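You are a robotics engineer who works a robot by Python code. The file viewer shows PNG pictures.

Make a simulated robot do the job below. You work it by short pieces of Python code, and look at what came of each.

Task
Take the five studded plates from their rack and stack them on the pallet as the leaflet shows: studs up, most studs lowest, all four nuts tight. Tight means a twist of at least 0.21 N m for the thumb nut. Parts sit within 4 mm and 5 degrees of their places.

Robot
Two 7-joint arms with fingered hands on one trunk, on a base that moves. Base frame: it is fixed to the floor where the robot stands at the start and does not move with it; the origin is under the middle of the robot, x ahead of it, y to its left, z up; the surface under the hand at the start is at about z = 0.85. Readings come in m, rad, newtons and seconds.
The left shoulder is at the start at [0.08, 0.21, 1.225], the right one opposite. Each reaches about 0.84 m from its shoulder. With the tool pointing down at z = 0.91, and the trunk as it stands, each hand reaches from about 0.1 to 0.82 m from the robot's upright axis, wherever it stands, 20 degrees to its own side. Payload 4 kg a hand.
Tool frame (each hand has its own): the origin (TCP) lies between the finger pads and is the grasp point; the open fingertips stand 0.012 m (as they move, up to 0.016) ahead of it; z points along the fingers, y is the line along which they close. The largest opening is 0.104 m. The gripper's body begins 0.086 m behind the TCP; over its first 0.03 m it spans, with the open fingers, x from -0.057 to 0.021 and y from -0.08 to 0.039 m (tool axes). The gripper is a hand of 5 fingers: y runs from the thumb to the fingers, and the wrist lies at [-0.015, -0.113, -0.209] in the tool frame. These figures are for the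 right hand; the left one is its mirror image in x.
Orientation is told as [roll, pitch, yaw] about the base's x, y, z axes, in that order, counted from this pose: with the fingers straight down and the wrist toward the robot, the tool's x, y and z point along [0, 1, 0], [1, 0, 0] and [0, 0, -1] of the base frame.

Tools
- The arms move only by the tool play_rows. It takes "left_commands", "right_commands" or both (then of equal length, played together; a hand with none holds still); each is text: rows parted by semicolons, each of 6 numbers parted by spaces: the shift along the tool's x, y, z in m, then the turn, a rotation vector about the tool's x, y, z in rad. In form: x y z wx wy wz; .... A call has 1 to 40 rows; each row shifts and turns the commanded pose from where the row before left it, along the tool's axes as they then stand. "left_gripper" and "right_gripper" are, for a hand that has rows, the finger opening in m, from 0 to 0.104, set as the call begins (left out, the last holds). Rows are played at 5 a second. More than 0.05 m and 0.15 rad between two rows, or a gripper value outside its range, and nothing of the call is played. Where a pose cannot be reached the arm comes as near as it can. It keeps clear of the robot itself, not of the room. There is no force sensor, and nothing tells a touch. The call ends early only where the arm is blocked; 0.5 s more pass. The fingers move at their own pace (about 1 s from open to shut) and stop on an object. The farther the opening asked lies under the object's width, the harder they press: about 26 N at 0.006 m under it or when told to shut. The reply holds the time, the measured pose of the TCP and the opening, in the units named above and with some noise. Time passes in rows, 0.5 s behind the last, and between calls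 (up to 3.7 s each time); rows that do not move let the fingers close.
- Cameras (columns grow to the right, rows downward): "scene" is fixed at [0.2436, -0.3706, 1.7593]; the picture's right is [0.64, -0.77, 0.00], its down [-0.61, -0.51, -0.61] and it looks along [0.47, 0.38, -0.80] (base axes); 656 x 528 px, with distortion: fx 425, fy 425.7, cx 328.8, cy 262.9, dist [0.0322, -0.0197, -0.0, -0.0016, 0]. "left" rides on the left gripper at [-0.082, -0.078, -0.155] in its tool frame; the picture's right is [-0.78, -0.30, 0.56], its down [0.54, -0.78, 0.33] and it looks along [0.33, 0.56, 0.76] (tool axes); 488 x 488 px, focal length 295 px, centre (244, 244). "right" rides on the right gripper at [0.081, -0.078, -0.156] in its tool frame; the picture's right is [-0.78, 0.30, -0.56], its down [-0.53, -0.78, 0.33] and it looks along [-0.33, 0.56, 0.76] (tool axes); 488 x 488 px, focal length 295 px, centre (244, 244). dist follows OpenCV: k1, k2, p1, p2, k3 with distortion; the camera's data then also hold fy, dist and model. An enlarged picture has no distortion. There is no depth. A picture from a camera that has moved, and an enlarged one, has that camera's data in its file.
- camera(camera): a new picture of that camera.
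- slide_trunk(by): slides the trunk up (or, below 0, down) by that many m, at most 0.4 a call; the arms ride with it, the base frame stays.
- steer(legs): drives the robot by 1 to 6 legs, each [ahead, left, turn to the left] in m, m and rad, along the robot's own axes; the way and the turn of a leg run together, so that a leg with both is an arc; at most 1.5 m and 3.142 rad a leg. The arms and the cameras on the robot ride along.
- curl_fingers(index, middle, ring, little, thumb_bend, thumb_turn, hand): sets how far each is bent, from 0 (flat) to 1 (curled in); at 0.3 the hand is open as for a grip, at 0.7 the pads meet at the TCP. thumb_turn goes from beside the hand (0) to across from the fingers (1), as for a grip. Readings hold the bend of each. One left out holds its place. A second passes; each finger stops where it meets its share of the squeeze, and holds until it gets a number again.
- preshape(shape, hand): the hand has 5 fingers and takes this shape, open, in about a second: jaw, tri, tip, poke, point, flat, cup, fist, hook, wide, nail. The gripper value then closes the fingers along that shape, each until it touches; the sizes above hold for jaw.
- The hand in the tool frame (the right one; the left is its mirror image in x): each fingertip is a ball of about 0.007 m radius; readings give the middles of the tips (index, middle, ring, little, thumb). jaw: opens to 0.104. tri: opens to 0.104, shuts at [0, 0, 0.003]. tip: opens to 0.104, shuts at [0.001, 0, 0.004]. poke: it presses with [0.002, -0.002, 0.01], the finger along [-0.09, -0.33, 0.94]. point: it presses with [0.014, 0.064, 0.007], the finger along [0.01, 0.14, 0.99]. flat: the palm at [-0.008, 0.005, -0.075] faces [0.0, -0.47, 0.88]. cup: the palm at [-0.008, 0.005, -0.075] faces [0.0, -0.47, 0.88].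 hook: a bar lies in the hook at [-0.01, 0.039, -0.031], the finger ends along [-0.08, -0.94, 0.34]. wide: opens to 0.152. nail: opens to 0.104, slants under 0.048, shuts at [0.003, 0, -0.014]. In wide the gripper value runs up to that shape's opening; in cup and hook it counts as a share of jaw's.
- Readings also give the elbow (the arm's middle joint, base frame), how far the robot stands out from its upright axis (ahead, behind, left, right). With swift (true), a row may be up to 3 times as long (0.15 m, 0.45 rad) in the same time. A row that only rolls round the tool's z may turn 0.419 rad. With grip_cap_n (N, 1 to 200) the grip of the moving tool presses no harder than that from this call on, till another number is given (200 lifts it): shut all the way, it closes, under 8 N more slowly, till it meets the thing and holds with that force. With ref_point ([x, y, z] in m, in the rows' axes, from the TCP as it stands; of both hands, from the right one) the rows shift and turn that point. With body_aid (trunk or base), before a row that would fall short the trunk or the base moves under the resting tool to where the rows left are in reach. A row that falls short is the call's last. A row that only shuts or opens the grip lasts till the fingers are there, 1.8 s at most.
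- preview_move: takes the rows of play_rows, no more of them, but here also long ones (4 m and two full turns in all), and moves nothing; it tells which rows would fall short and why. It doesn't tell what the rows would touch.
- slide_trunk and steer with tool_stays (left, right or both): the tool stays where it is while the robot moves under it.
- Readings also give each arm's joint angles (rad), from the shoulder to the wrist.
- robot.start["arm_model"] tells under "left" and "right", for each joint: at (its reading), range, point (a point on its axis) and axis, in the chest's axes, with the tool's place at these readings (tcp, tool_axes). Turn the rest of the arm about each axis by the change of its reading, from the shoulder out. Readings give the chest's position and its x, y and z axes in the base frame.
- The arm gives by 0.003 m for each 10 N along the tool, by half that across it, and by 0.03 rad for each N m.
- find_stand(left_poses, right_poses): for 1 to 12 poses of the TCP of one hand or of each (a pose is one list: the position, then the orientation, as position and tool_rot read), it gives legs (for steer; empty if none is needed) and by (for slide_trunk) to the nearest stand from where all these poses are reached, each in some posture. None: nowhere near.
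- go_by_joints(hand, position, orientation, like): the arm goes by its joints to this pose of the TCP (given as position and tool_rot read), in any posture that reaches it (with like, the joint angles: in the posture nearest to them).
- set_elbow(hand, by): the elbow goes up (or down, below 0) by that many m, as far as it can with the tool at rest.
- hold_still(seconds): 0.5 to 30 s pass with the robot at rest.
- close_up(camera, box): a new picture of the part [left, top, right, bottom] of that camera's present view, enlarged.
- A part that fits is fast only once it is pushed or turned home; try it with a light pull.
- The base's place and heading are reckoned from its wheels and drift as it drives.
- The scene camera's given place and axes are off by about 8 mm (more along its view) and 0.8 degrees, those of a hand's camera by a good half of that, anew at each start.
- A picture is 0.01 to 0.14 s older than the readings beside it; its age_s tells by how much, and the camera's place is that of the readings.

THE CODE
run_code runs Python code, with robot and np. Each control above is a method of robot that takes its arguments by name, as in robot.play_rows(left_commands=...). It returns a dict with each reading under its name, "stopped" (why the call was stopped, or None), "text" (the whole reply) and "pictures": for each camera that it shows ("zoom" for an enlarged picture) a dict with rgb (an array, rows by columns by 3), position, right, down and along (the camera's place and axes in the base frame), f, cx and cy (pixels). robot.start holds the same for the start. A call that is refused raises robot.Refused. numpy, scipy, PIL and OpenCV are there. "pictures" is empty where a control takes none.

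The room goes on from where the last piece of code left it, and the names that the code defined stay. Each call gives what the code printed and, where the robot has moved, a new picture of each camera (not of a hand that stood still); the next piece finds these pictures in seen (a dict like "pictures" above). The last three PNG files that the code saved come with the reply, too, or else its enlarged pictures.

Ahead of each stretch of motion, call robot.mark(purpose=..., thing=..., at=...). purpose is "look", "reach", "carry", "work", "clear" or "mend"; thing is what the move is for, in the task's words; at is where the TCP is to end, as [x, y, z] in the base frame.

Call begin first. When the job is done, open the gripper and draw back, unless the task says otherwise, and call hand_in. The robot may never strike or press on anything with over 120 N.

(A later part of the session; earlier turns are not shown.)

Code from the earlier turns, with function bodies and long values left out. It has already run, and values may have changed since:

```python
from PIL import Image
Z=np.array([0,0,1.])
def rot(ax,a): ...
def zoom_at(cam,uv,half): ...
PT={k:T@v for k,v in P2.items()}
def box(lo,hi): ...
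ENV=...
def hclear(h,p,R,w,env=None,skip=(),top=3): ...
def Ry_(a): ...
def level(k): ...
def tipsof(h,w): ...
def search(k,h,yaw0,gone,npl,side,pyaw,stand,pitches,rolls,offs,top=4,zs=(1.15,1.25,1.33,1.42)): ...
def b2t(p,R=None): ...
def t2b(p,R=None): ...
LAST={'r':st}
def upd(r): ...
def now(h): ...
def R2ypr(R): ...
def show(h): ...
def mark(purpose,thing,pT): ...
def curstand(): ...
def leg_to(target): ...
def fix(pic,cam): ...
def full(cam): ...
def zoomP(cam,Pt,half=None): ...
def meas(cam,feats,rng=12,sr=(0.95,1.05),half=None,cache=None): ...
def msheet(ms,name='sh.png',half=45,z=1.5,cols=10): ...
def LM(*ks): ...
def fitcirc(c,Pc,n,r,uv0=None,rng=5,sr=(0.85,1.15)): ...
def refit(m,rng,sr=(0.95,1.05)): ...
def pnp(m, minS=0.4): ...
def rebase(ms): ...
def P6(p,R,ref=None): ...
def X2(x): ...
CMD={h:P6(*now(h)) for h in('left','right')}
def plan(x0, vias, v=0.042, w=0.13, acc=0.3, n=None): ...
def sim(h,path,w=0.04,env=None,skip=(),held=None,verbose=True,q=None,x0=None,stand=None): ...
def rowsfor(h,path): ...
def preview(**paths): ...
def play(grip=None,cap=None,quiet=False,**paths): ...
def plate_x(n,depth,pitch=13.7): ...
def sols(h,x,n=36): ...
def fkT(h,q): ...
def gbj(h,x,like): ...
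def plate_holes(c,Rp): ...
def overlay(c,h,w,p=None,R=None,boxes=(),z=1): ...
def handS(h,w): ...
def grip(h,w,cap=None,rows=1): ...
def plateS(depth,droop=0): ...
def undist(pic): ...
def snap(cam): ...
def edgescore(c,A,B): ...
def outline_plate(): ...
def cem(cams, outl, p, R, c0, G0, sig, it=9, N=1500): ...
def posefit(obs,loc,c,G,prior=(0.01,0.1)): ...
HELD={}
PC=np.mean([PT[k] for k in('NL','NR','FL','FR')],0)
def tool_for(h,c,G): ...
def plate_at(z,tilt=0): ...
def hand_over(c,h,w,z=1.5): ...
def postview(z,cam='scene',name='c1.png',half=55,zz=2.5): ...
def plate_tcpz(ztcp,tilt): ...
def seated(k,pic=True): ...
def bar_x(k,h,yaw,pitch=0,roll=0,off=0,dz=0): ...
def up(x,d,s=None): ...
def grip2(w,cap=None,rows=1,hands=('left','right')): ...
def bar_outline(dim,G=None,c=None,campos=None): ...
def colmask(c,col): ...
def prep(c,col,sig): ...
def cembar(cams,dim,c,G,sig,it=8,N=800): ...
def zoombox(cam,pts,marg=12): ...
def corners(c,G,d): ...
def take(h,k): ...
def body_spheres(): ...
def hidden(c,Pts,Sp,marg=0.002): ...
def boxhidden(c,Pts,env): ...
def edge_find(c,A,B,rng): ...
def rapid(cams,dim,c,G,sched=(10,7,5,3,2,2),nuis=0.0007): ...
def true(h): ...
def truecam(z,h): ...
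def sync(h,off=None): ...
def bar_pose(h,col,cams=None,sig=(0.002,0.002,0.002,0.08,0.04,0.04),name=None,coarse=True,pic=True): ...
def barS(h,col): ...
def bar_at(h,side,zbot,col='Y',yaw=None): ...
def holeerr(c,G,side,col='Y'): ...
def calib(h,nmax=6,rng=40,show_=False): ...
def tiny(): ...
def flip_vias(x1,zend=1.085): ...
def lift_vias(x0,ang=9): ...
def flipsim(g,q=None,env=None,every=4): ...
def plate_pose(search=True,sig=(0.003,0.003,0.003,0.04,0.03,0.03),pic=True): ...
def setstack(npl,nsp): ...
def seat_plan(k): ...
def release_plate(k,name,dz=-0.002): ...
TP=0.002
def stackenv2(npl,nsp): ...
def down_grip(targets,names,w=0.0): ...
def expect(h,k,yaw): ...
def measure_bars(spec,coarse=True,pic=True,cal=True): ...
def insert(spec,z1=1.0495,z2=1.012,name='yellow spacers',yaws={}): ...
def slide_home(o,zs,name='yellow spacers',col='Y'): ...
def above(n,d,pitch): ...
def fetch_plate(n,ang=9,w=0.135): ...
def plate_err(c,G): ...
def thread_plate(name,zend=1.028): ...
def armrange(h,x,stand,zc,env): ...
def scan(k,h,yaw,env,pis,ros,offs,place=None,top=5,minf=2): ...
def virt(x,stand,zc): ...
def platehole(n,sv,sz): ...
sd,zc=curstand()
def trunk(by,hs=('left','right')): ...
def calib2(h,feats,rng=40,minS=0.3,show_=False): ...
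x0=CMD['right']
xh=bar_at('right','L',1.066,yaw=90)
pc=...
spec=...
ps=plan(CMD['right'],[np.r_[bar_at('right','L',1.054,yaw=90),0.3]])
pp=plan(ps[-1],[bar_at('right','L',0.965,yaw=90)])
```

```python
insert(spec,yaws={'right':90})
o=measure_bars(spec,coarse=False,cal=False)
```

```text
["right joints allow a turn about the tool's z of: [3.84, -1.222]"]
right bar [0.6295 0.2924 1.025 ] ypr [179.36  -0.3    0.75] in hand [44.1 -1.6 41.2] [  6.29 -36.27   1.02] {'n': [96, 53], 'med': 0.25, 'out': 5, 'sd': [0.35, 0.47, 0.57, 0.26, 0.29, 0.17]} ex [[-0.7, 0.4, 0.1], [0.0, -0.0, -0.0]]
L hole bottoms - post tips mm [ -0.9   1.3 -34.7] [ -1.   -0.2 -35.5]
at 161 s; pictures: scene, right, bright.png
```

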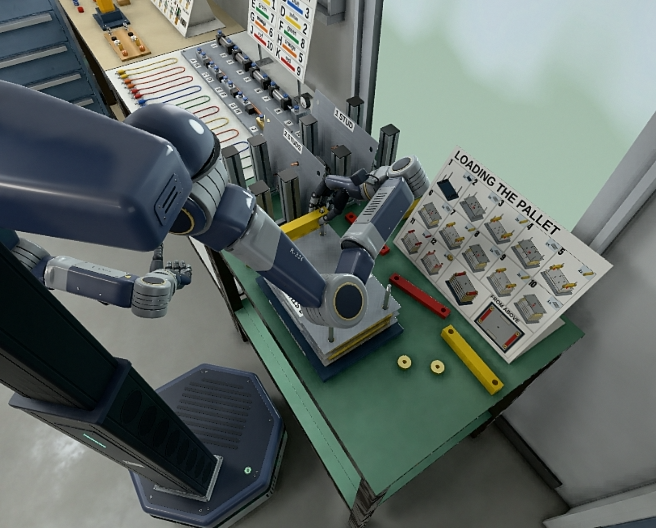

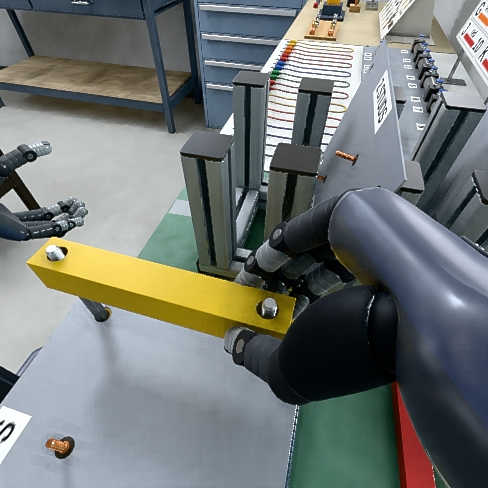

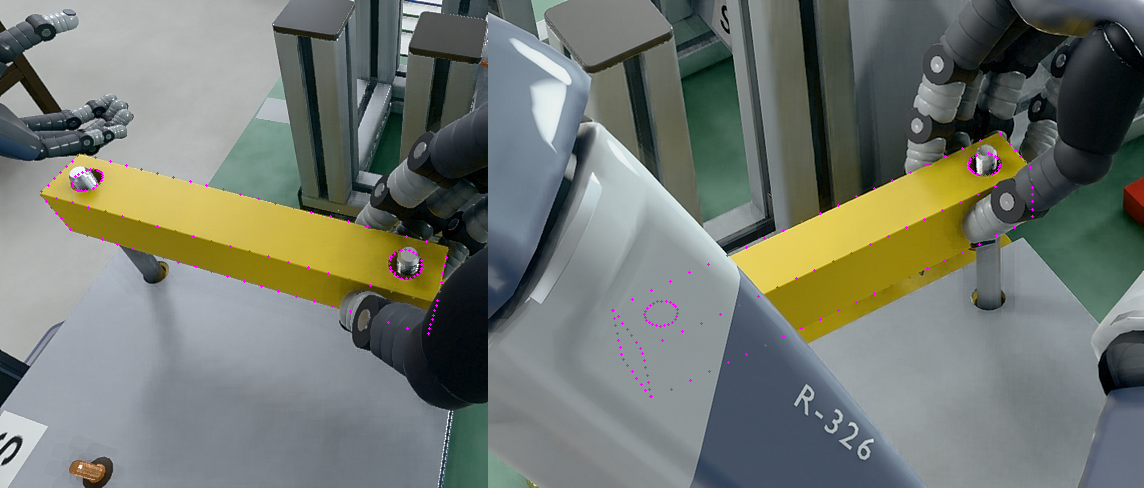

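```python
slide_home(o,level(2)+TP+0.0015,name='yellow spacer')
mark('clear','yellow spacer',CMD['right']); grip2(0.040,hands=('right',))
c,G=bar_pose('right','Y',cams=('right','scene'),coarse=False); print('bottom - seat',(c[2]-0.014-level(2)-TP)*1000)
HOLD={}
ENV['sp2L']=box((PC[0]-.084,0.2917-.012,level(2)+TP),(PC[0]+.084,0.2917+.012,level(3)))
sync('right'); x0=CMD['right']
g4=bar_x('Y4','right',87,10,-15,0)
pa=plan(x0,[up(x0,0.03,0.5),np.r_[x0[:3]+[0.012,0,0.092],x0[3:],0.9],[0.82,0.305,1.07,90,3,10],[0.95,0.305,0.99,87,10,-13],up(g4,0.06,0.8),up(g4,0.028,0.4)])
sim('right',pa,0.04); preview(right=list(pa)+[g4])
```

```text
right [(0.0072, 'pl2', 'ring'), (0.0132, 'postFL', 'palm'), (0.0132, 'sp1L', 'ring')]
preview: every row is in reach
["right joints allow a turn about the tool's z of: [4.014, -1.047]"]
right t 164.1 [0.6891 0.2932 0.9815] [92.11 -6.41 36.33] w 0.0387 q [1.51, 0.77, -1.24, 1.23, 1.65, -1.73, -0.9] elbow [0.55 0.04 1.12]
   tips [[0.0057, 0.0265, 0.0045], [-0.0104, 0.0276, 0.0042], [-0.0273, 0.0276, 0.0001], [-0.0429, 0.0303, -0.0118], [-0.0006, -0.0281, 0.0037]]
right bar [0.6307 0.2921 0.9724] ypr [179.61  -0.19  -0.38] in hand [42.7 -2.9 42.7] [  5.02 -36.2    0.26] {'n': [98, 49], 'med': 0.24, 'out': 5, 'sd': [0.35, 0.46, 0.59, 0.26, 0.34, 0.17]} ex [[-0.4, -0.1, -0.2], [0.0, 0.0, 0.0]]
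bottom - seat -0.9707778823029294
right 17 rows; ikerr 0.0002 margins [0.37, 1.02, 1.33, 0.48, 1.09, 0.21, 1.54] 
  q [0.95, 1.04, -1.12, 0.51, 1.37, -0.94, -1.47] elbow [0.65 0.12 1.18] 
   [(0.0064, 'sp2L', 'thumb', 1), (0.0068, 'P1', 'middle', 11), (0.0096, 'Y4', 'index', 17), (0.0114, 'pl2', 'ring', 1)]
preview: every row is in reach
at 164 s; pictures: scene, right, bright.png
```

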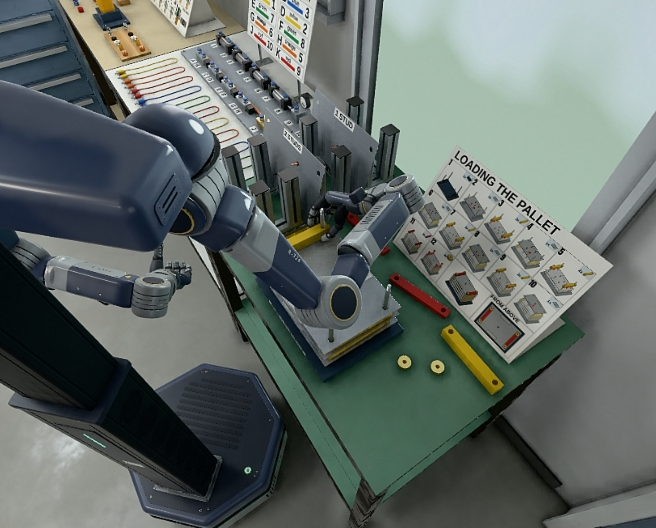

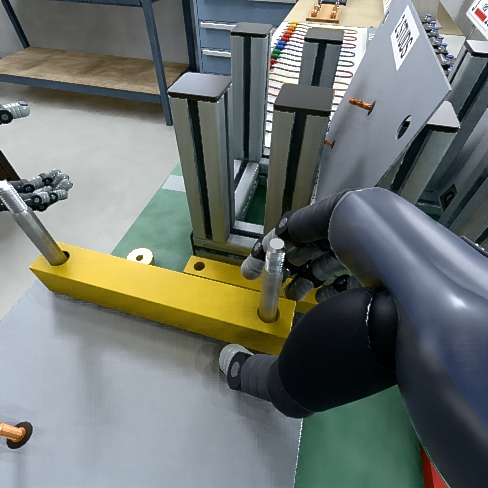

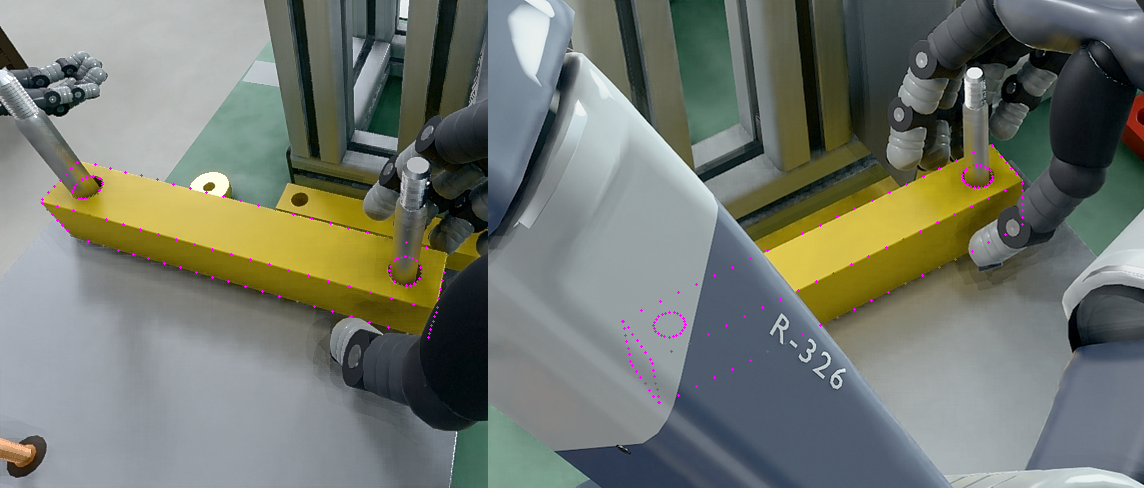

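```python
for vias in ([np.r_[x0[:3]+[0.012,0,0.03],x0[3:],0.5],[0.76,0.29,1.045,91,-3,28],[0.87,0.292,1.035,89,5,3],[0.965,0.298,0.97,87,10,-14],up(g4,0.06,0.8),up(g4,0.028,0.4)],):
    pa=plan(x0,vias); sim('right',pa,0.04,skip=('sp2L','Y4','pl2','sp1L')); sim('right',pa,0.04)
preview(right=list(pa)+[g4])
```

```text
right 15 rows; ikerr 0.0002 margins [0.38, 1.03, 1.33, 0.47, 1.15, 0.25, 1.53] 
  q [0.95, 1.04, -1.13, 0.51, 1.38, -0.94, -1.47] elbow [0.65 0.12 1.19] 
   [(0.0134, 'postFL', 'thumb', 2), (0.0154, 'leaflet', 'thumb', 12), (0.0187, 'P1', 'middle', 9), (0.0255, 'P2', 'middle', 4)]
right 15 rows; ikerr 0.0002 margins [0.38, 1.03, 1.33, 0.47, 1.15, 0.25, 1.53] 
  q [0.95, 1.04, -1.13, 0.51, 1.38, -0.94, -1.47] elbow [0.65 0.12 1.19] 
   [(0.0064, 'sp2L', 'thumb', 1), (0.0096, 'Y4', 'index', 15), (0.0113, 'pl2', 'ring', 1), (0.0134, 'postFL', 'thumb', 2)]
preview: every row is in reach
at 164 s; pictures: scene
```

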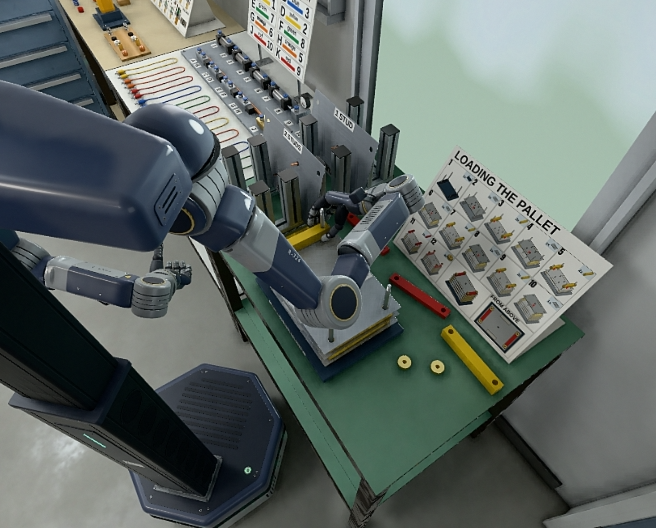

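```python
pa=plan(x0,vias,v=0.034,w=0.11)
mark('reach','yellow spacer',g4); play(right=pa)
calib('right',show_=True)
print(true('right')[0],g4)
```

```text
["right joints allow a turn about the tool's z of: [2.618, -0.349]"]
right t 168.2 [0.974  0.301  0.8953] [ 87.11   9.84 -14.74] w 0.0388 q [0.97, 1.03, -1.11, 0.55, 1.35, -0.96, -1.46] elbow [0.65 0.12 1.18]
   err mm [-1.1 -0.7 -1.1] deg [0.17 0.25 0.15]
right off [ 0.4  1.5 -1.5] [-0.22  0.07  0.02] {'Y4a': 0.6, 'R1a': 0.4, 'N2': 0.6}
[0.9744 0.3025 0.8938] [  0.9751   0.3017   0.8684  87.      10.     -15.    ]
at 168 s; pictures: scene, right, sh.png
```

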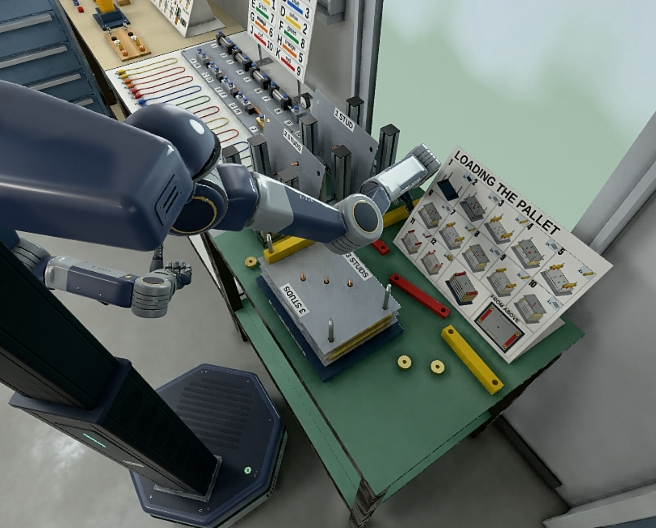

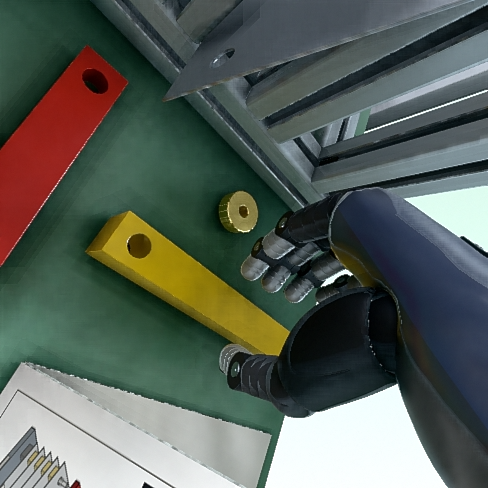

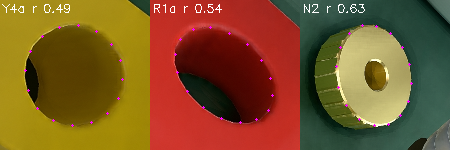

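```python
down_grip({'right':g4},'yellow spacer')
expect('right','Y4',4.5)
c,G=bar_pose('right','Y',cams=('right',),coarse=True)
# where to stand next
E=(0.205,0.26,-7)
for sdE in ((0.205,0.26,-7),(0.2,0.27,-15),(0.197,0.27,-25),(0.205,0.26,5),(0.205,0.26,15),sd):
    xr=bar_at('right','R',1.058,yaw=90); xr2=bar_at('right','R',level(2)+TP,yaw=90)
    print(sdE,armrange('right',xr,sdE,1.42,ENV),armrange('right',xr2,sdE,1.42,ENV))
print(xr,hclear('right',*X2(xr2),0.04))
```

```text
["right joints allow a turn about the tool's z of: [2.443, -0.175]"]
right t 171.0 [0.9734 0.3013 0.8703] [ 86.72   9.68 -15.09] w 0.0157 q [0.92, 1.01, -1.07, 0.43, 1.37, -0.91, -1.55] elbow [0.65 0.14 1.18]
   tips [[0.0039, 0.0142, 0.0038], [-0.0118, 0.0142, 0.0032], [-0.0272, 0.0132, 0.0004], [-0.0425, 0.0108, -0.0116], [0.0005, -0.0192, 0.0031]]
right bar [0.9745 0.3006 0.8635] ypr [171.85  -0.06   1.49] in hand [ 0.5 -1.2  5.6] [-7.72 15.52  3.41] {'n': [83], 'med': 0.23, 'out': 4, 'sd': [0.71, 0.74, 0.9, 0.28, 0.24, 0.15]} ex [[-0.0, -0.0, 0.0]]
(0.205, 0.26, -7) (0.366, 0.83, (0.1406, 'postNR'), (0.221, 'postNR')) (0.41, 0.8, (0.0989, 'postNR'), (0.1301, 'postNR'))
(0.2, 0.27, -15) (0.4, 0.89, (0.1492, 'postNR'), (0.221, 'postNR')) (0.44, 0.89, (0.1033, 'postNR'), (0.1301, 'postNR'))
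(0.197, 0.27, -25) (0.439, 0.89, (0.1624, 'postNR'), (0.221, 'postNR')) (0.476, 0.95, (0.1079, 'postNR'), (0.1301, 'postNR'))
(0.205, 0.26, 5) (0.331, 0.55, (0.1521, 'postNR'), (0.221, 'postNR')) (0.379, 0.5, (0.0946, 'postNR'), (0.1301, 'postNR'))
(0.205, 0.26, 15) (0.309, 0.41, (0.158, 'postNR'), (0.221, 'postNR')) (0.36, 0.6, (0.0903, 'postNR'), (0.1301, 'postNR'))
(np.float64(0.20179298053754932), np.float64(0.27513617826086517), np.float64(45.164825345346586)) (0.317, 0.35, (0.1483, 'postNR'), (0.221, 'postNR')) (0.367, 0.42, (0.0867, 'postNR'), (0.1301, 'postNR'))
[  0.6293   0.0434   1.0774  94.5591   8.3818 -15.2221] [(0.0032, 'pl2', 'index'), (0.0128, 'sp1R', 'index'), (0.0229, 'postNR', 'palm')]
at 171 s; pictures: scene, right, bright.png
```

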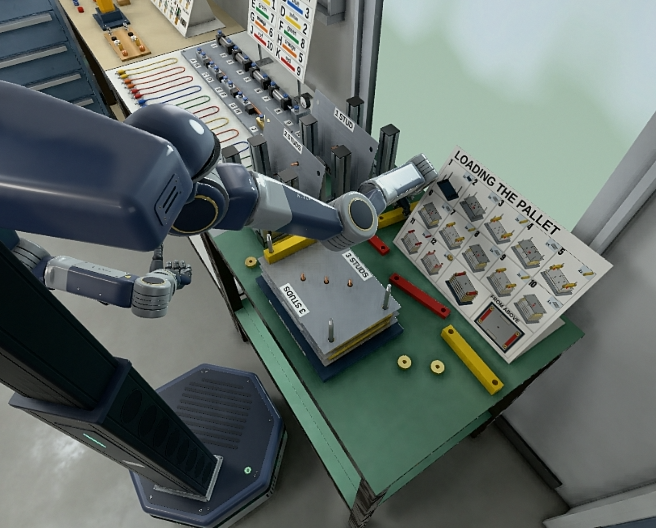

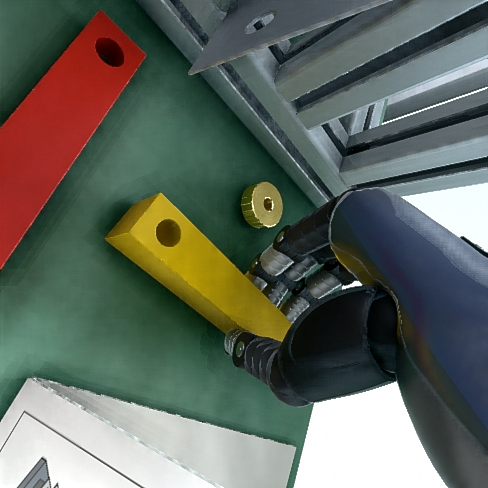

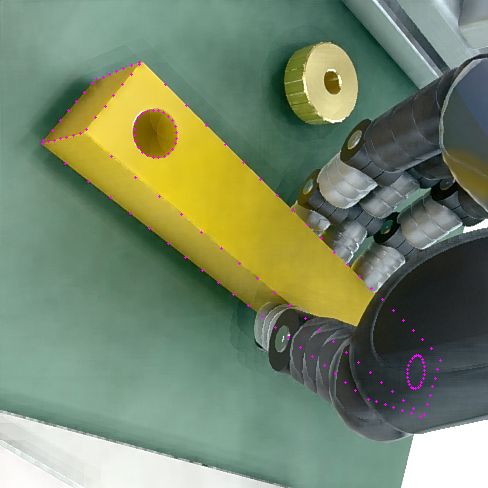

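```python
cands={'P2':('left',plate_x(2,0.052,13.7)),'P1':('left',plate_x(1,0.052,13.7)),'P1up':('left',lift_vias(plate_x(1,0.052,13.7))[-1][:6]),
'Y6':('right',bar_x('Y6','right',-1.8,0,0,0.011)),'R1':('left',bar_x('R1','left',2.8,0,-10,0.01)),'R2':('right',bar_x('R2','right',14.8,0,10,-0.01)),
'N1':('left',np.r_[PT['N1'][:2],0.862,-60,0,0]),'N2':('left',np.r_[PT['N2'][:2],0.862,0,-10,0]),'N2b':('left',np.r_[PT['N2'][:2],0.862,-30,-20,0]),'N4':('right',np.r_[PT['N4'][:2],0.862,0,0,0]),
'Y2':('left',np.r_[0.59,0.383,0.868,-90,0,25])}
for sdE in ((0.205,0.26,-7),(0.205,0.26,-15),(0.205,0.26,-25),(0.205,0.22,-20),(0.205,0.22,-30)):
    print(sdE)
    for k,(h,x) in cands.items():
        rs=[armrange(h,x,sdE,z_,{'t':ENV['table']}) for z_ in(1.42,1.35,1.28,1.2)]
        print('  ',k,[None if r is None else r[:2] for r in rs])
```

```text
(0.205, 0.26, -7)
   P2 [(0.415, 0.84), (0.394, 0.76), (0.384, 0.69), (0.389, 0.53)]
   P1 [(0.565, 0.53), (0.55, 0.67), (0.543, 0.72), (0.546, 0.6)]
   P1up [(0.581, 0.35), (0.593, 0.16), None, None]
   Y6 [(0.593, 0.17), (0.555, 0.62), (0.524, 0.86), (0.499, 1.01)]
   R1 [(0.562, 0.56), (0.521, 0.88), (0.487, 1.09), (0.457, 0.99)]
   R2 [None, (0.567, 0.51), (0.536, 0.77), (0.51, 0.95)]
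   N1 [(0.394, 0.85), (0.334, 0.74), (0.278, 0.52), (0.225, 0.32)]
   N2 [None, (0.594, 0.15), (0.561, 0.57), (0.533, 0.79)]
   N2b [None, None, (0.57, 0.48), (0.538, 0.76)]
   N4 [(0.538, 0.76), (0.496, 1.04), (0.46, 0.97), (0.43, 0.87)]
   Y2 [(0.413, 0.89), (0.355, 0.82), (0.301, 0.61), (0.25, 0.41)]
(0.205, 0.26, -15)
   P2 [(0.393, 0.75), (0.371, 0.73), (0.361, 0.57), (0.367, 0.53)]
   P1 [(0.542, 0.73), (0.526, 0.84), (0.519, 0.73), (0.522, 0.6)]
   P1up [(0.557, 0.58), (0.57, 0.48), (0.59, 0.21), None]
   Y6 [None, (0.579, 0.38), (0.549, 0.67), (0.525, 0.85)]
   R1 [(0.539, 0.75), (0.496, 1.03), (0.46, 1.1), (0.429, 1.0)]
   R2 [None, (0.594, 0.16), (0.564, 0.55), (0.538, 0.75)]
   N1 [(0.384, 0.77), (0.322, 0.69), (0.264, 0.47), (0.207, 0.26)]
   N2 [None, (0.569, 0.49), (0.535, 0.78), (0.506, 0.98)]
   N2b [None, (0.584, 0.32), (0.547, 0.69), (0.514, 0.92)]
   N4 [(0.559, 0.59), (0.518, 0.9), (0.484, 1.1), (0.455, 1.04)]
   Y2 [(0.402, 0.8), (0.342, 0.74), (0.286, 0.55), (0.232, 0.35)]
(0.205, 0.26, -25)
   P2 [(0.374, 0.75), (0.35, 0.66), (0.34, 0.58), (0.345, 0.44)]
   P1 [(0.518, 0.9), (0.502, 0.8), (0.494, 0.69), (0.498, 0.57)]
   P1up [(0.533, 0.57), (0.546, 0.47), (0.567, 0.33), None]
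   Y6 [None, None, (0.584, 0.32), (0.561, 0.57)]
   R1 [(0.514, 0.92), (0.469, 1.17), (0.43, 1.01), (0.397, 0.9)]
   R2 [None, None, None, (0.576, 0.41)]
   N1 [(0.377, 0.72), (0.314, 0.65), (0.254, 0.43), (0.193, 0.21)]
   N2 [(0.584, 0.31), (0.542, 0.73), (0.506, 0.97), (0.475, 1.14)]
   N2b [None, (0.561, 0.57), (0.523, 0.86), (0.488, 1.07)]
   N4 [(0.588, 0.26), (0.549, 0.67), (0.517, 0.9), (0.49, 1.02)]
   Y2 [(0.394, 0.7), (0.332, 0.67), (0.274, 0.51), (0.217, 0.3)]
(0.205, 0.22, -20)
   P2 [(0.394, 0.75), (0.372, 0.66), (0.362, 0.57), (0.367, 0.45)]
   P1 [(0.538, 0.76), (0.522, 0.81), (0.515, 0.69), (0.518, 0.55)]
   P1up [(0.553, 0.6), (0.565, 0.46), (0.586, 0.29), None]
   Y6 [None, (0.585, 0.3), (0.556, 0.61), (0.532, 0.8)]
   R1 [(0.522, 0.87), (0.477, 1.14), (0.439, 0.99), (0.407, 0.88)]
   R2 [None, None, (0.579, 0.38), (0.554, 0.63)]
   N1 [(0.388, 0.77), (0.327, 0.66), (0.269, 0.49), (0.214, 0.28)]
   N2 [(0.594, 0.14), (0.553, 0.64), (0.518, 0.9), (0.488, 1.08)]
   N2b [None, (0.576, 0.41), (0.539, 0.75), (0.505, 0.98)]
   N4 [(0.563, 0.55), (0.523, 0.87), (0.489, 1.07), (0.461, 1.01)]
   Y2 [(0.406, 0.76), (0.346, 0.72), (0.291, 0.57), (0.238, 0.37)]
(0.205, 0.22, -30)
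   P2 [(0.382, 0.73), (0.359, 0.68), (0.349, 0.54), (0.354, 0.38)]
   P1 [(0.521, 0.88), (0.504, 0.77), (0.497, 0.62), (0.501, 0.51)]
   P1up [(0.534, 0.58), (0.547, 0.44), (0.568, 0.35), None]
   Y6 [None, None, (0.592, 0.19), (0.569, 0.49)]
   R1 [(0.501, 1.01), (0.454, 1.12), (0.414, 0.95), (0.379, 0.85)]
   R2 [None, None, None, (0.592, 0.18)]
   N1 [(0.387, 0.7), (0.326, 0.61), (0.268, 0.48), (0.212, 0.28)]
   N2 [(0.573, 0.44), (0.531, 0.81), (0.494, 1.04), (0.462, 1.08)]
   N2b [None, (0.559, 0.59), (0.521, 0.88), (0.486, 0.95)]
   N4 [(0.594, 0.15), (0.556, 0.62), (0.524, 0.86), (0.498, 1.02)]
   Y2 [(0.404, 0.72), (0.344, 0.63), (0.288, 0.56), (0.234, 0.36)]
at 171 s; pictures: none, as the robot has not moved
```

```python
def unvirt(x,stand,zc):
    sd,z0=curstand(); a=np.radians(stand[2]-sd[2]); p=rot(Z,a)@(np.array(x[:3])-[sd[0],sd[1],0])+[stand[0],stand[1],zc-z0]
    return np.r_[p,x[3]+np.degrees(a),x[4],x[5]]
E=(0.205,0.26,-15); sync('left')
l0=unvirt(CMD['left'],E,1.42); print(l0)
def platechain(l0,n,pitch,k):
    g=plate_x(n,0.052,pitch)
    p1=plan(l0,[np.r_[l0[0]+0.01,l0[1]+0.05,1.12,-150,72,0],[0.58,0.40,1.21,-80,32,0],np.r_[above(n,0.14,pitch)[:3],-10,pitch,0],above(n,0.072,pitch)])
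    p2=plan(p1[-1],[g]); lv=lift_vias(g); p3=plan(g,lv+flip_vias(lv[-1]),w=0.135,v=0.046)
    p4=plan(p3[-1],[np.array([0.583,0.17,level(k)+0.03,-180,99,-2])])
    return p1,p2,p3,p4
for n,pi,k in((2,13.7,3),(1,13.7,4)):
    p1,p2,p3,p4=platechain(l0,n,pi,k)
    q=sim('left',p1,0.036,x0=l0,stand=(E,1.42))
    q=sim('left',list(p2)+list(p3)+list(p4),0.004,x0=p1[-1],q=q,stand=(E,1.42),skip=(f'P{n}',))
    preview(left=[virt(x,E,1.42) for x in list(p1)+list(p2)+list(p3)+list(p4)])
tiny()
```

```text
[   0.4561    0.2239    1.0051 -172.7354   88.8085   -0.0131]
left 30 rows; ikerr 0.2001 margins [0.0, 0.0, 0.58, 0.2, 1.44, 0.0, 0.74] 
  q [1.01, 0.66, -0.75, 1.61, 0.44, -1.67, 0.13] elbow [0.45 0.57 1.17] 
   [(0.0216, 'P2', 'middle', 30), (0.0568, 'upL2', 'ring', 30), (0.0619, 'upR2', 'index', 30), (0.0668, 'pl2', 'middle', 1)]
left 47 rows; ikerr 0.0002 margins [0.78, 0.69, 0.28, 0.92, 1.61, 0.0, 2.21] 
  q [-0.43, 1.06, -2.29, 1.38, 0.47, -1.79, -0.53] elbow [0.55 0.28 1.29] 
   [(0.0018, 'pl2', 'middle', 47), (0.0155, 'upL2', 'little', 5), (0.017, 'st1', 'ring', 47), (0.0247, 'st3', 'index', 47)]
preview: left hand would fall short: row 4, 5, 6, 7, 8, 9, 10, 11, 12, 13, 14, 15, 16, 17, 18, 19, 20, 21, 22, 23, 24, 25, 26, 27, 28, 29, 30, 31 (row 4: the arm would meet the robot's body; short by 0.02 m and 0.122 rad; another posture of the arm reaches the last pos
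left 31 rows; ikerr 0.9654 margins [0.0, 0.0, 0.6, 0.27, 1.44, 0.0, 0.31] 
  q [0.58, 1.06, -0.45, 0.76, 0.39, -1.35, -0.0] elbow [0.57 0.53 1.26] 
   [(0.0216, 'P1', 'middle', 31), (0.0233, 'postNL', 'arm', 29), (0.0567, 'postFL', 'arm', 29), (0.0568, 'upL4', 'ring', 31)]
left 46 rows; ikerr 0.0002 margins [1.27, 0.69, 0.28, 0.61, 1.61, 0.0, 2.22] 
  q [-0.41, 1.13, -2.27, 1.49, 0.5, -1.85, -0.54] elbow [0.56 0.28 1.3 ] 
   [(0.0155, 'upL4', 'little', 5), (0.0318, 'pl2', 'middle', 46), (0.0373, 'st1', 'ring', 46), (0.0401, 'upR4', 'index', 5)]
preview: left hand would fall short: row 4, 5, 6, 7, 8, 9, 10, 11, 12, 13, 14, 15, 16, 17, 18, 19, 20, 21, 22, 23, 24, 25, 26, 27, 28, 29, 30, 31, 32 (row 4: the arm would meet the robot's body; short by 0.02 m and 0.122 rad; another posture of the arm reaches the last
at 171 s; pictures: scene, none.png
```

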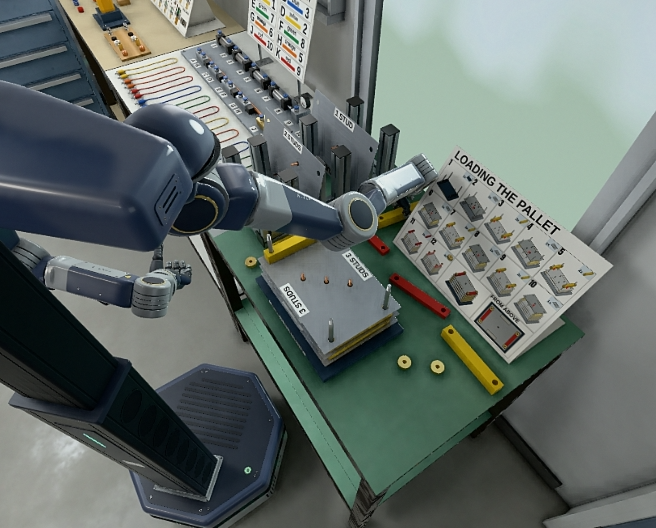

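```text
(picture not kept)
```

```python
def platechain(l0,n,pitch,k,vs):
    g=plate_x(n,0.052,pitch)
    p1=plan(l0,vs+[np.r_[above(n,0.15,pitch)[:3],-12,pitch,0],above(n,0.072,pitch)])
    p2=plan(p1[-1],[g]); lv=lift_vias(g); p3=plan(g,lv+flip_vias(lv[-1]),w=0.135,v=0.046)
    p4=plan(p3[-1],[np.array([0.583,0.17,level(k)+0.03,-180,99,-2])])
    return p1,p2,p3,p4
V={'a':[[0.50,0.21,1.10,-172,88,0],[0.61,0.21,1.19,-150,75,0],[0.70,0.29,1.22,-105,42,0],[0.74,0.42,1.22,-50,18,0]],
   'b':[[0.49,0.23,1.09,-165,78,0],[0.60,0.27,1.16,-130,52,0],[0.68,0.37,1.19,-75,25,0]],
   'c':[[0.47,0.25,1.07,-155,70,0],[0.55,0.30,1.13,-115,40,0],[0.66,0.40,1.17,-60,20,0]]}
for nm,vs in V.items():
    p1,p2,p3,p4=platechain(l0,2,13.7,3,vs); print(nm)
    q=sim('left',p1,0.036,x0=l0,stand=(E,1.42))
    preview(left=[virt(x,E,1.42) for x in list(p1)])
    preview(left=[virt(x,E,1.42) for x in list(p1)+list(p2)+list(p3)+list(p4)])
tiny()
```

```text
a
left 33 rows; ikerr 0.0002 margins [0.26, 0.76, 1.02, 0.72, 1.66, 0.0, 0.92] 
  q [-0.35, 1.22, 1.55, 1.61, -0.88, -1.38, -1.0] elbow [0.55 0.27 1.32] 
   [(0.0216, 'P2', 'middle', 33), (0.0568, 'upL2', 'ring', 33), (0.0619, 'upR2', 'index', 33), (0.0653, 'pl2', 'middle', 1)]
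preview: every row is in reach
preview: every row is in reach
b
left 31 rows; ikerr 0.0072 margins [0.0, 0.78, 0.99, 0.64, 1.71, 0.0, 0.86] 
  q [-0.35, 1.24, 1.57, 1.61, -0.9, -1.36, -1.02] elbow [0.56 0.26 1.32] 
   [(0.0216, 'P2', 'middle', 31), (0.0568, 'upL2', 'ring', 31), (0.0619, 'upR2', 'index', 31), (0.0653, 'pl2', 'middle', 1)]
preview: left hand would fall short: row 13, 14, 15, 16, 17, 18, 19, 20, 21, 22, 23, 24, 25, 26, 31 (row 13: joint 1, 2 at its end (1 is at the shoulder); short by 0.015 m and 0.122 rad; another posture of the arm reaches the last pose; with body_aid the robot looks fo
preview: left hand would fall short: row 7, 8, 9, 10, 11, 12, 13, 14, 15, 16, 17, 18, 19, 20, 21, 22, 23, 24, 25, 26, 27, 28, 29, 30, 31 (row 7: joint 1, 2 at its end (1 is at the shoulder); short by 0.03 m and 0.244 rad; another posture of the arm reaches the last pos
c
left 30 rows; ikerr 0.0352 margins [0.0, 0.79, 1.0, 0.55, 1.82, 0.0, 0.93] 
  q [-0.35, 1.23, 1.56, 1.61, -0.89, -1.37, -1.01] elbow [0.56 0.26 1.32] 
   [(0.0216, 'P2', 'middle', 30), (0.0536, 'postNL', 'middle', 11), (0.0568, 'upL2', 'ring', 30), (0.0619, 'upR2', 'index', 30)]
preview: left hand would fall short: row 15, 16, 17, 18, 19, 20, 21, 22, 23, 24, 25 (row 15: joint 1, 2 at its end (1 is at the shoulder); short by 0.021 m and 0.14 rad; another posture of the arm reaches the last pose; with body_aid the robot looks for a place from wh
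preview: left hand would fall short: row 8, 9, 10, 11, 12, 13, 14, 15, 16, 17, 18, 19, 20, 21, 22, 23, 24, 25, 26, 27, 28, 29, 30, 31 (row 8: joint 1, 2 at its end (1 is at the shoulder); short by 0.021 m and 0.14 rad; another posture of the arm reaches the last pose;
at 171 s; pictures: scene, none.png
```

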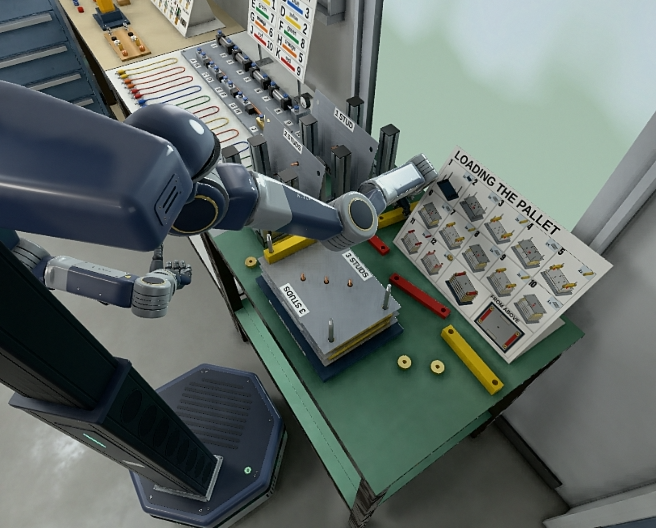

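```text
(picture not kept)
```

```python
VA=V['a']
mark('carry','yellow spacer',xr)
trunk(1.42-curstand()[1],('right',))
sync('right'); x0=CMD['right']
xw=np.array([0.70,0.17,1.11,94.5,8.4,-15])
pc=plan(x0,[np.r_[x0[:3]+[-0.015,0.002,0.06],x0[3:],0.8],[0.87,0.29,1.10,89,9,-15],xw])
sim('right',pc,0.024,held=barS('right','Y'))
ok=preview(right=pc)
for hd in(30,15,0,-15):
    s_=(0.203,0.275+(hd-45)/60*0.015,hd); print(hd,armrange('right',xw,s_,1.42,ENV))
xr=bar_at('right','R',1.058,yaw=90)
preview(right=list(pc)+[virt(xw,(0.203,0.275+(hd-45)/60*0.015,hd),1.42) for hd in(35,25,15,5,-5,-15)]+[virt(xr,E,1.42)])
```

```text
trunk 1.3444 -> 1.4208
right t 172.5 [0.9745 0.3014 0.9443] [ 86.68   9.74 -15.09] w 0.0156 q [0.92, 1.01, -1.11, 0.43, 1.41, -0.89, -1.55] elbow [0.65 0.14 1.25]
right 14 rows; ikerr 0.0002 margins [0.0, 1.12, 1.16, 0.38, 1.45, 0.03, 1.46] 
  q [1.87, 0.35, -0.83, 2.0, 0.9, -1.98, -1.5] elbow [0.44 0.1  1.13] 
   [(0.0143, 'P1', 'middle', 5), (0.0235, 'leaflet', 'thumb', 1), (0.0481, 'postFL', 'held', 9), (0.0527, 'upR4', 'middle', 4)]
preview: every row is in reach
30 (0.305, 0.39, (0.1007, 'postNR'), (0.245, 'postFR'))
15 (0.342, 0.67, (0.1019, 'postNR'), (0.245, 'postFR'))
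0 (0.393, 0.91, (0.1208, 'postNR'), (0.245, 'postFR'))
-15 (0.45, 0.88, (0.1441, 'postNR'), (0.245, 'postFR'))
preview: every row is in reach
at 172 s; pictures: scene, right, left
```

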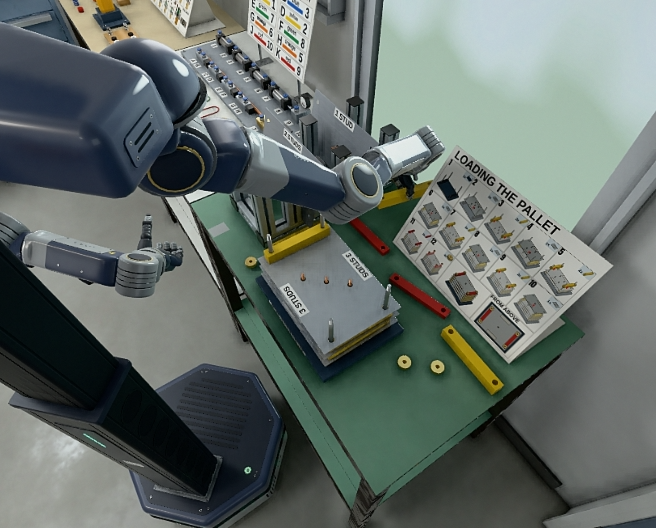

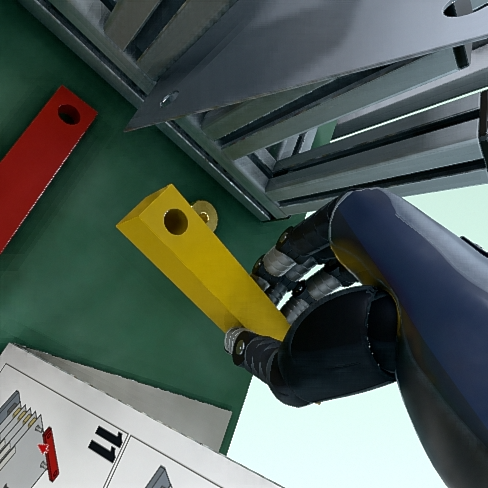

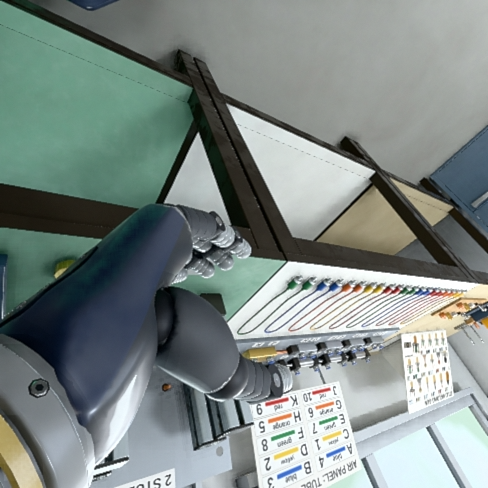

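```python
print(LAST['r']['right_fingertips'])
c,G=bar_pose('right','Y',cams=('right','scene'),coarse=True,sig=(0.003,0.003,0.003,0.12,0.08,0.06))
z=zoom_at('right',(250,290),90); Image.fromarray((255*(z['rgb']/255.)**0.6).astype(np.uint8)).save('c1.png')
```

```text
[[0.0021, 0.0151, 0.0032], [-0.0118, 0.0142, 0.0032], [-0.0277, 0.0105, 0.0], [-0.0425, 0.0108, -0.0116], [0.0005, -0.0179, 0.0018]]
right bar [0.976  0.3013 0.937 ] ypr [165.81   2.6    1.57] in hand [ 0.3 -0.4  6. ] [-6.66 13.44  9.55] {'n': [84, 63], 'med': 0.25, 'out': 6, 'sd': [0.42, 0.4, 0.55, 0.29, 0.16, 0.14]} ex [[-0.4, -0.7, -0.7], [0.0, 0.0, 0.0]]
at 172 s; pictures: bright.png, c1.png
```

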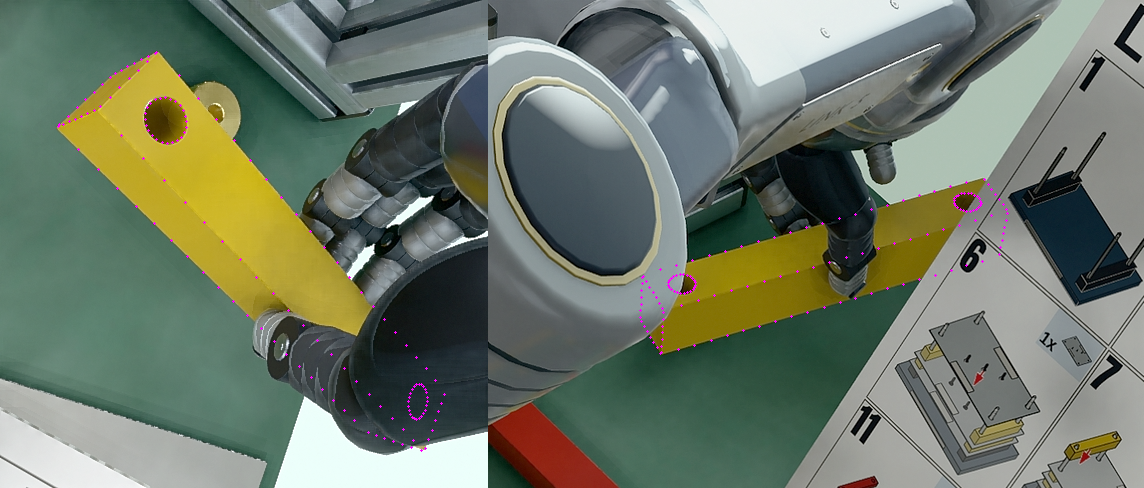

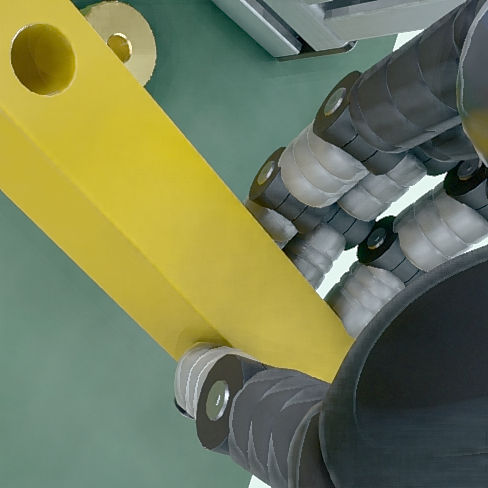

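```python
sync('right'); x0=CMD['right']; xr=bar_at('right','R',1.058,yaw=90); print(xr)
xw=np.r_[0.71,0.17,1.11,xr[3:]]
pc=plan(x0,[np.r_[x0[:3]+[-0.015,0.0,0.06],x0[3:],0.8],[0.87,0.285,1.10,91,9,-15],xw])
sim('right',pc,0.024,held=barS('right','Y'))
if preview(right=list(pc)+[virt(xw,(0.203,0.275+(hd-45)/60*0.015,hd),1.42) for hd in(35,25,15,5,-5,-15)]+[virt(xr,E,1.42)]):
    mark('carry','yellow spacer',xr); play(right=pc)
    print(LAST['r']['right_fingertips'])
    c,G=bar_pose('right','Y',cams=('right',),coarse=True)
print(leg_to(E))
```

```text
[  0.6291   0.0425   1.0779 100.4919   7.8877 -12.775 ]
right 13 rows; ikerr 0.0002 margins [0.0, 1.12, 1.19, 0.38, 1.45, 0.05, 1.47] 
  q [1.87, 0.48, -0.91, 1.9, 1.03, -1.95, -1.5] elbow [0.45 0.06 1.15] 
   [(0.0165, 'P1', 'middle', 5), (0.0231, 'leaflet', 'thumb', 1), (0.0476, 'postFL', 'held', 9), (0.0548, 'upR4', 'middle', 4)]
preview: every row is in reach
["right joints allow a turn about the tool's z of: [1.047, -2.967]"]
right t 175.7 [0.7074 0.1663 1.1128] [100.43   7.53 -12.95] w 0.0136 q [1.86, 0.47, -0.87, 1.91, 1.03, -1.98, -1.52] elbow [0.45 0.07 1.15]
   err mm [-2.6 -3.7  2.8] deg [ 0.38 -0.11  0.02]
[[0.0061, 0.0147, 0.0044], [-0.0102, 0.0141, 0.0038], [-0.028, 0.0125, -0.0013], [-0.0425, 0.0108, -0.0116], [-0.0011, -0.0178, 0.003]]
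right bar [0.7123 0.1678 1.1018] ypr [-177.64    3.13    4.19] in hand [-2.2  0.6 10.2] [-2.4  10.49  7.02] {'n': [82], 'med': 0.23, 'out': 9, 'sd': [0.71, 0.76, 0.96, 0.31, 0.25, 0.17]} ex [[-0.0, -0.0, 0.0]]
[-0.000881977662659651, -0.016182579828807196, -1.0500742961636325]
at 176 s; pictures: scene, right, bright.png
```

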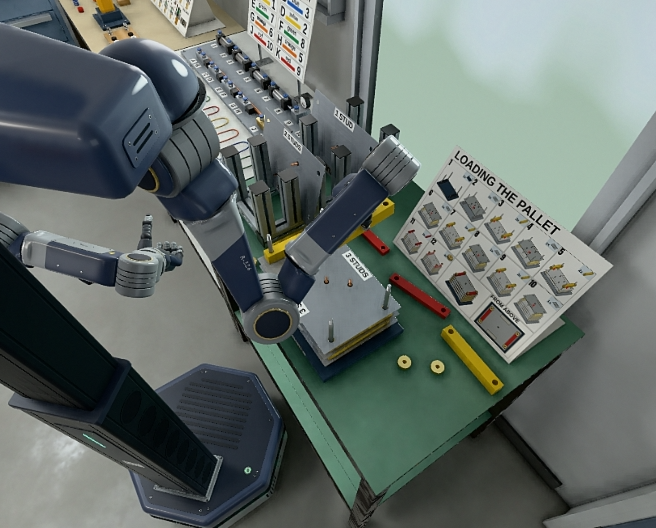

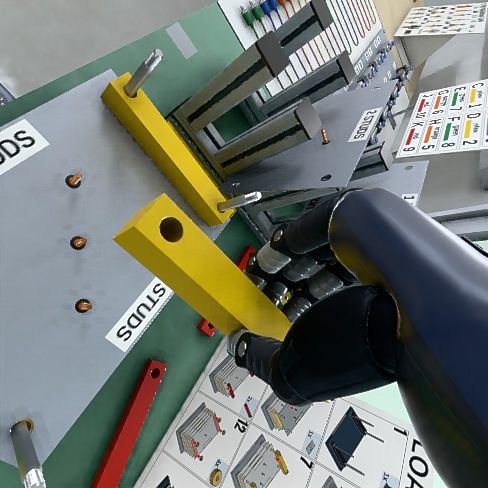

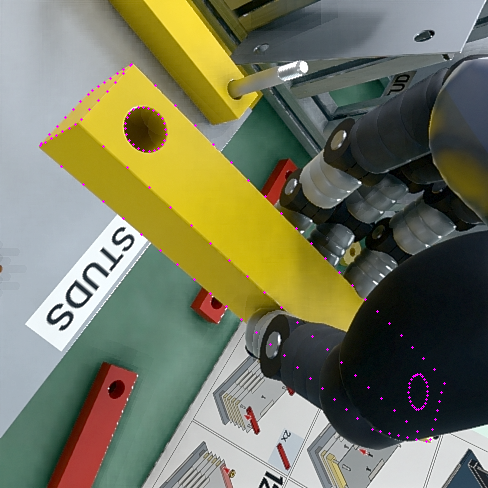

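```python
def contacts(h):
    c0,G0=HELD[h]; T=np.array(LAST['r'][h+'_fingertips']); L=(T-c0)@G0
    for n,l in zip(('index','middle','ring','little','thumb'),L): print(n,(l*1000).round(1))
    print(LAST['r'][h+'_bend'])
c,G=bar_pose('right','Y',cams=('right','scene'),coarse=False)
contacts('right')
z=zoom_at('right',(265,300),70); Image.fromarray((255*(z['rgb']/255.)**0.55).astype(np.uint8)).save('c1.png')
```

```text
right bar [0.7126 0.1679 1.1029] ypr [-177.64    3.54    3.95] in hand [-2.8  0.5  9.3] [-2.61 10.07  7.08] {'n': [81, 15], 'med': 0.25, 'out': 4, 'sd': [0.52, 0.48, 0.68, 0.31, 0.22, 0.16]} ex [[-0.4, -0.2, -0.4], [0.0, 0.0, 0.0]]
index [ 11.2 -13.1   2.5]
middle [ -4.7 -14.6   5.9]
ring [-21.3 -15.5  14.1]
little [-33.9 -16.   26.8]
thumb [ 0.6 18.1  7. ]
[0.63, 0.65, 0.67, 0.69, 0.62, 1.0]
at 176 s; pictures: bright.png, c1.png
```

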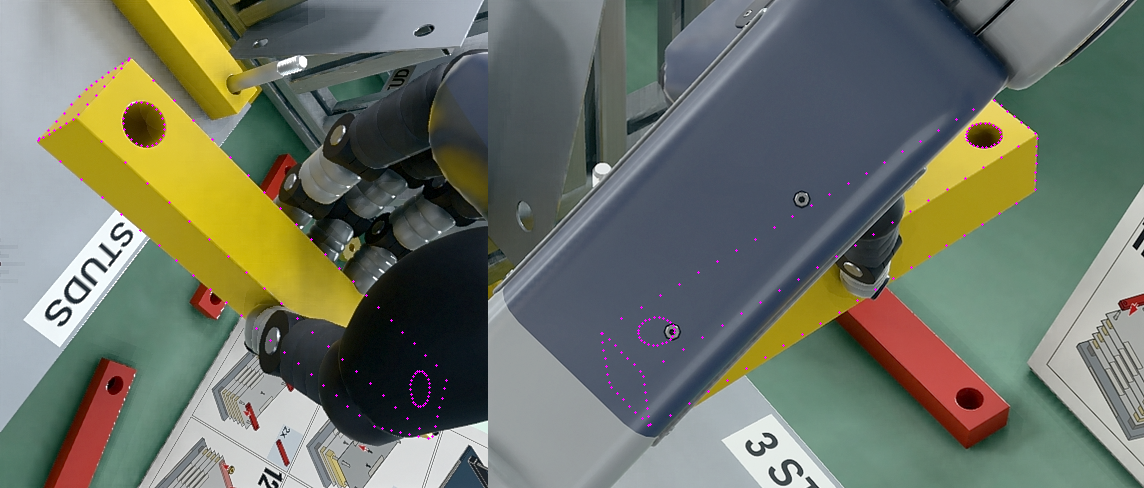

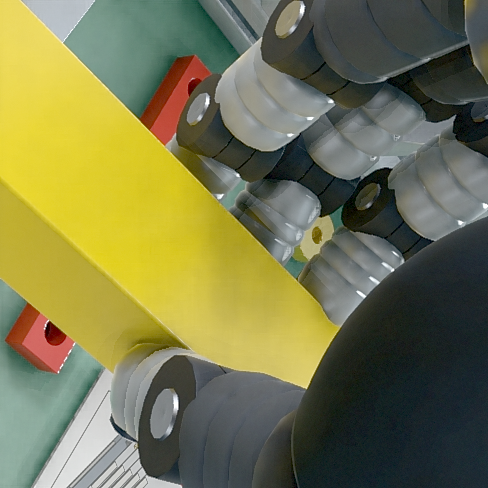

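```python
upd(robot.hold_still(seconds=1.5))
c,G=bar_pose('right','Y',cams=('right','scene'),coarse=False,pic=False); contacts('right'); tiny()
```

```text
right bar [0.7119 0.1665 1.1036] ypr [-177.78    3.37    3.45] in hand [-1.9 -1.1  8.6] [-3.11 10.11  7.24] {'n': [83, 15], 'med': 0.28, 'out': 10, 'sd': [0.53, 0.47, 0.69, 0.38, 0.21, 0.16]} ex [[-0.5, 0.4, -0.1], [0.0, -0.0, 0.0]]
index [ 12.3 -14.1   1.2]
middle [ -5.4 -16.3   5.2]
ring [-22.1 -17.3  13.4]
little [-34.6 -17.9  26.1]
thumb [ 0.4 17.9  6.7]
[0.63, 0.65, 0.67, 0.69, 0.62, 1.0]
at 177 s; pictures: scene, none.png
```

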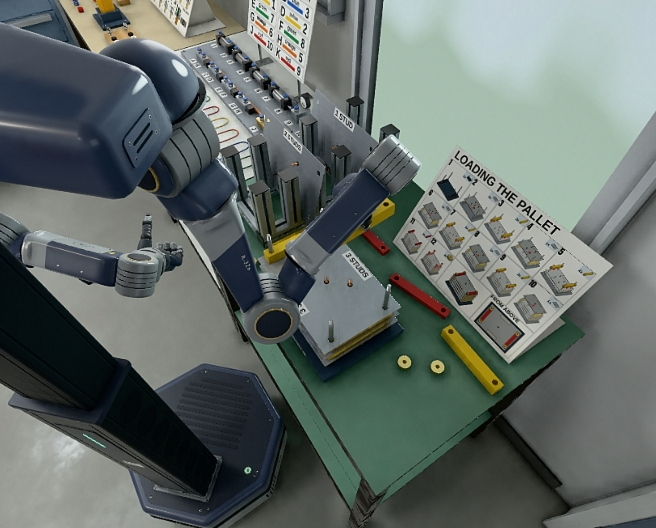

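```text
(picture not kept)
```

```python
mark('carry','yellow spacer',xr)
r=upd(robot.steer(legs=[leg_to(E)],tool_stays='right'))
print([l for l in r['text'].split('\n') if not l.startswith(('left_','right_'))])
print(curstand()); show('left'); show('right')
```

```text
['time_s: 186.0', 'trunk travel left (down, up): [-0.796, 0.044]', 'robot x, y, heading: [0.27, 0.1877, -0.542]', 'stands out: [0.566, 0.27, 0.286, 0.341]', 'chest position: [0.2725, 0.1886, 1.4197]', 'chest axes: [[0.8566, -0.516, -0.002], [0.516, 0.8566, 0.0003], [0.0016, -0.0013, 1.0]]']
((np.float64(0.20498856463132456), np.float64(0.262201022973834), np.float64(-13.735235994102052)), 1.4197)
left t 186.0 [0.4526 0.2313 1.005 ] [-171.48   88.81    0.03] w 0.0776 q [-1.72, -0.02, 0.08, 1.53, -0.83, -1.89, -1.22] elbow [0.34 0.47 1.12]
right t 186.0 [0.7102 0.1815 1.1128] [102.06   7.95 -13.23] w 0.0132 q [0.16, 0.99, -0.99, 1.22, 1.21, -1.44, -1.27] elbow [ 0.45 -0.07  1.25]
at 186 s; pictures: scene, right, left
```

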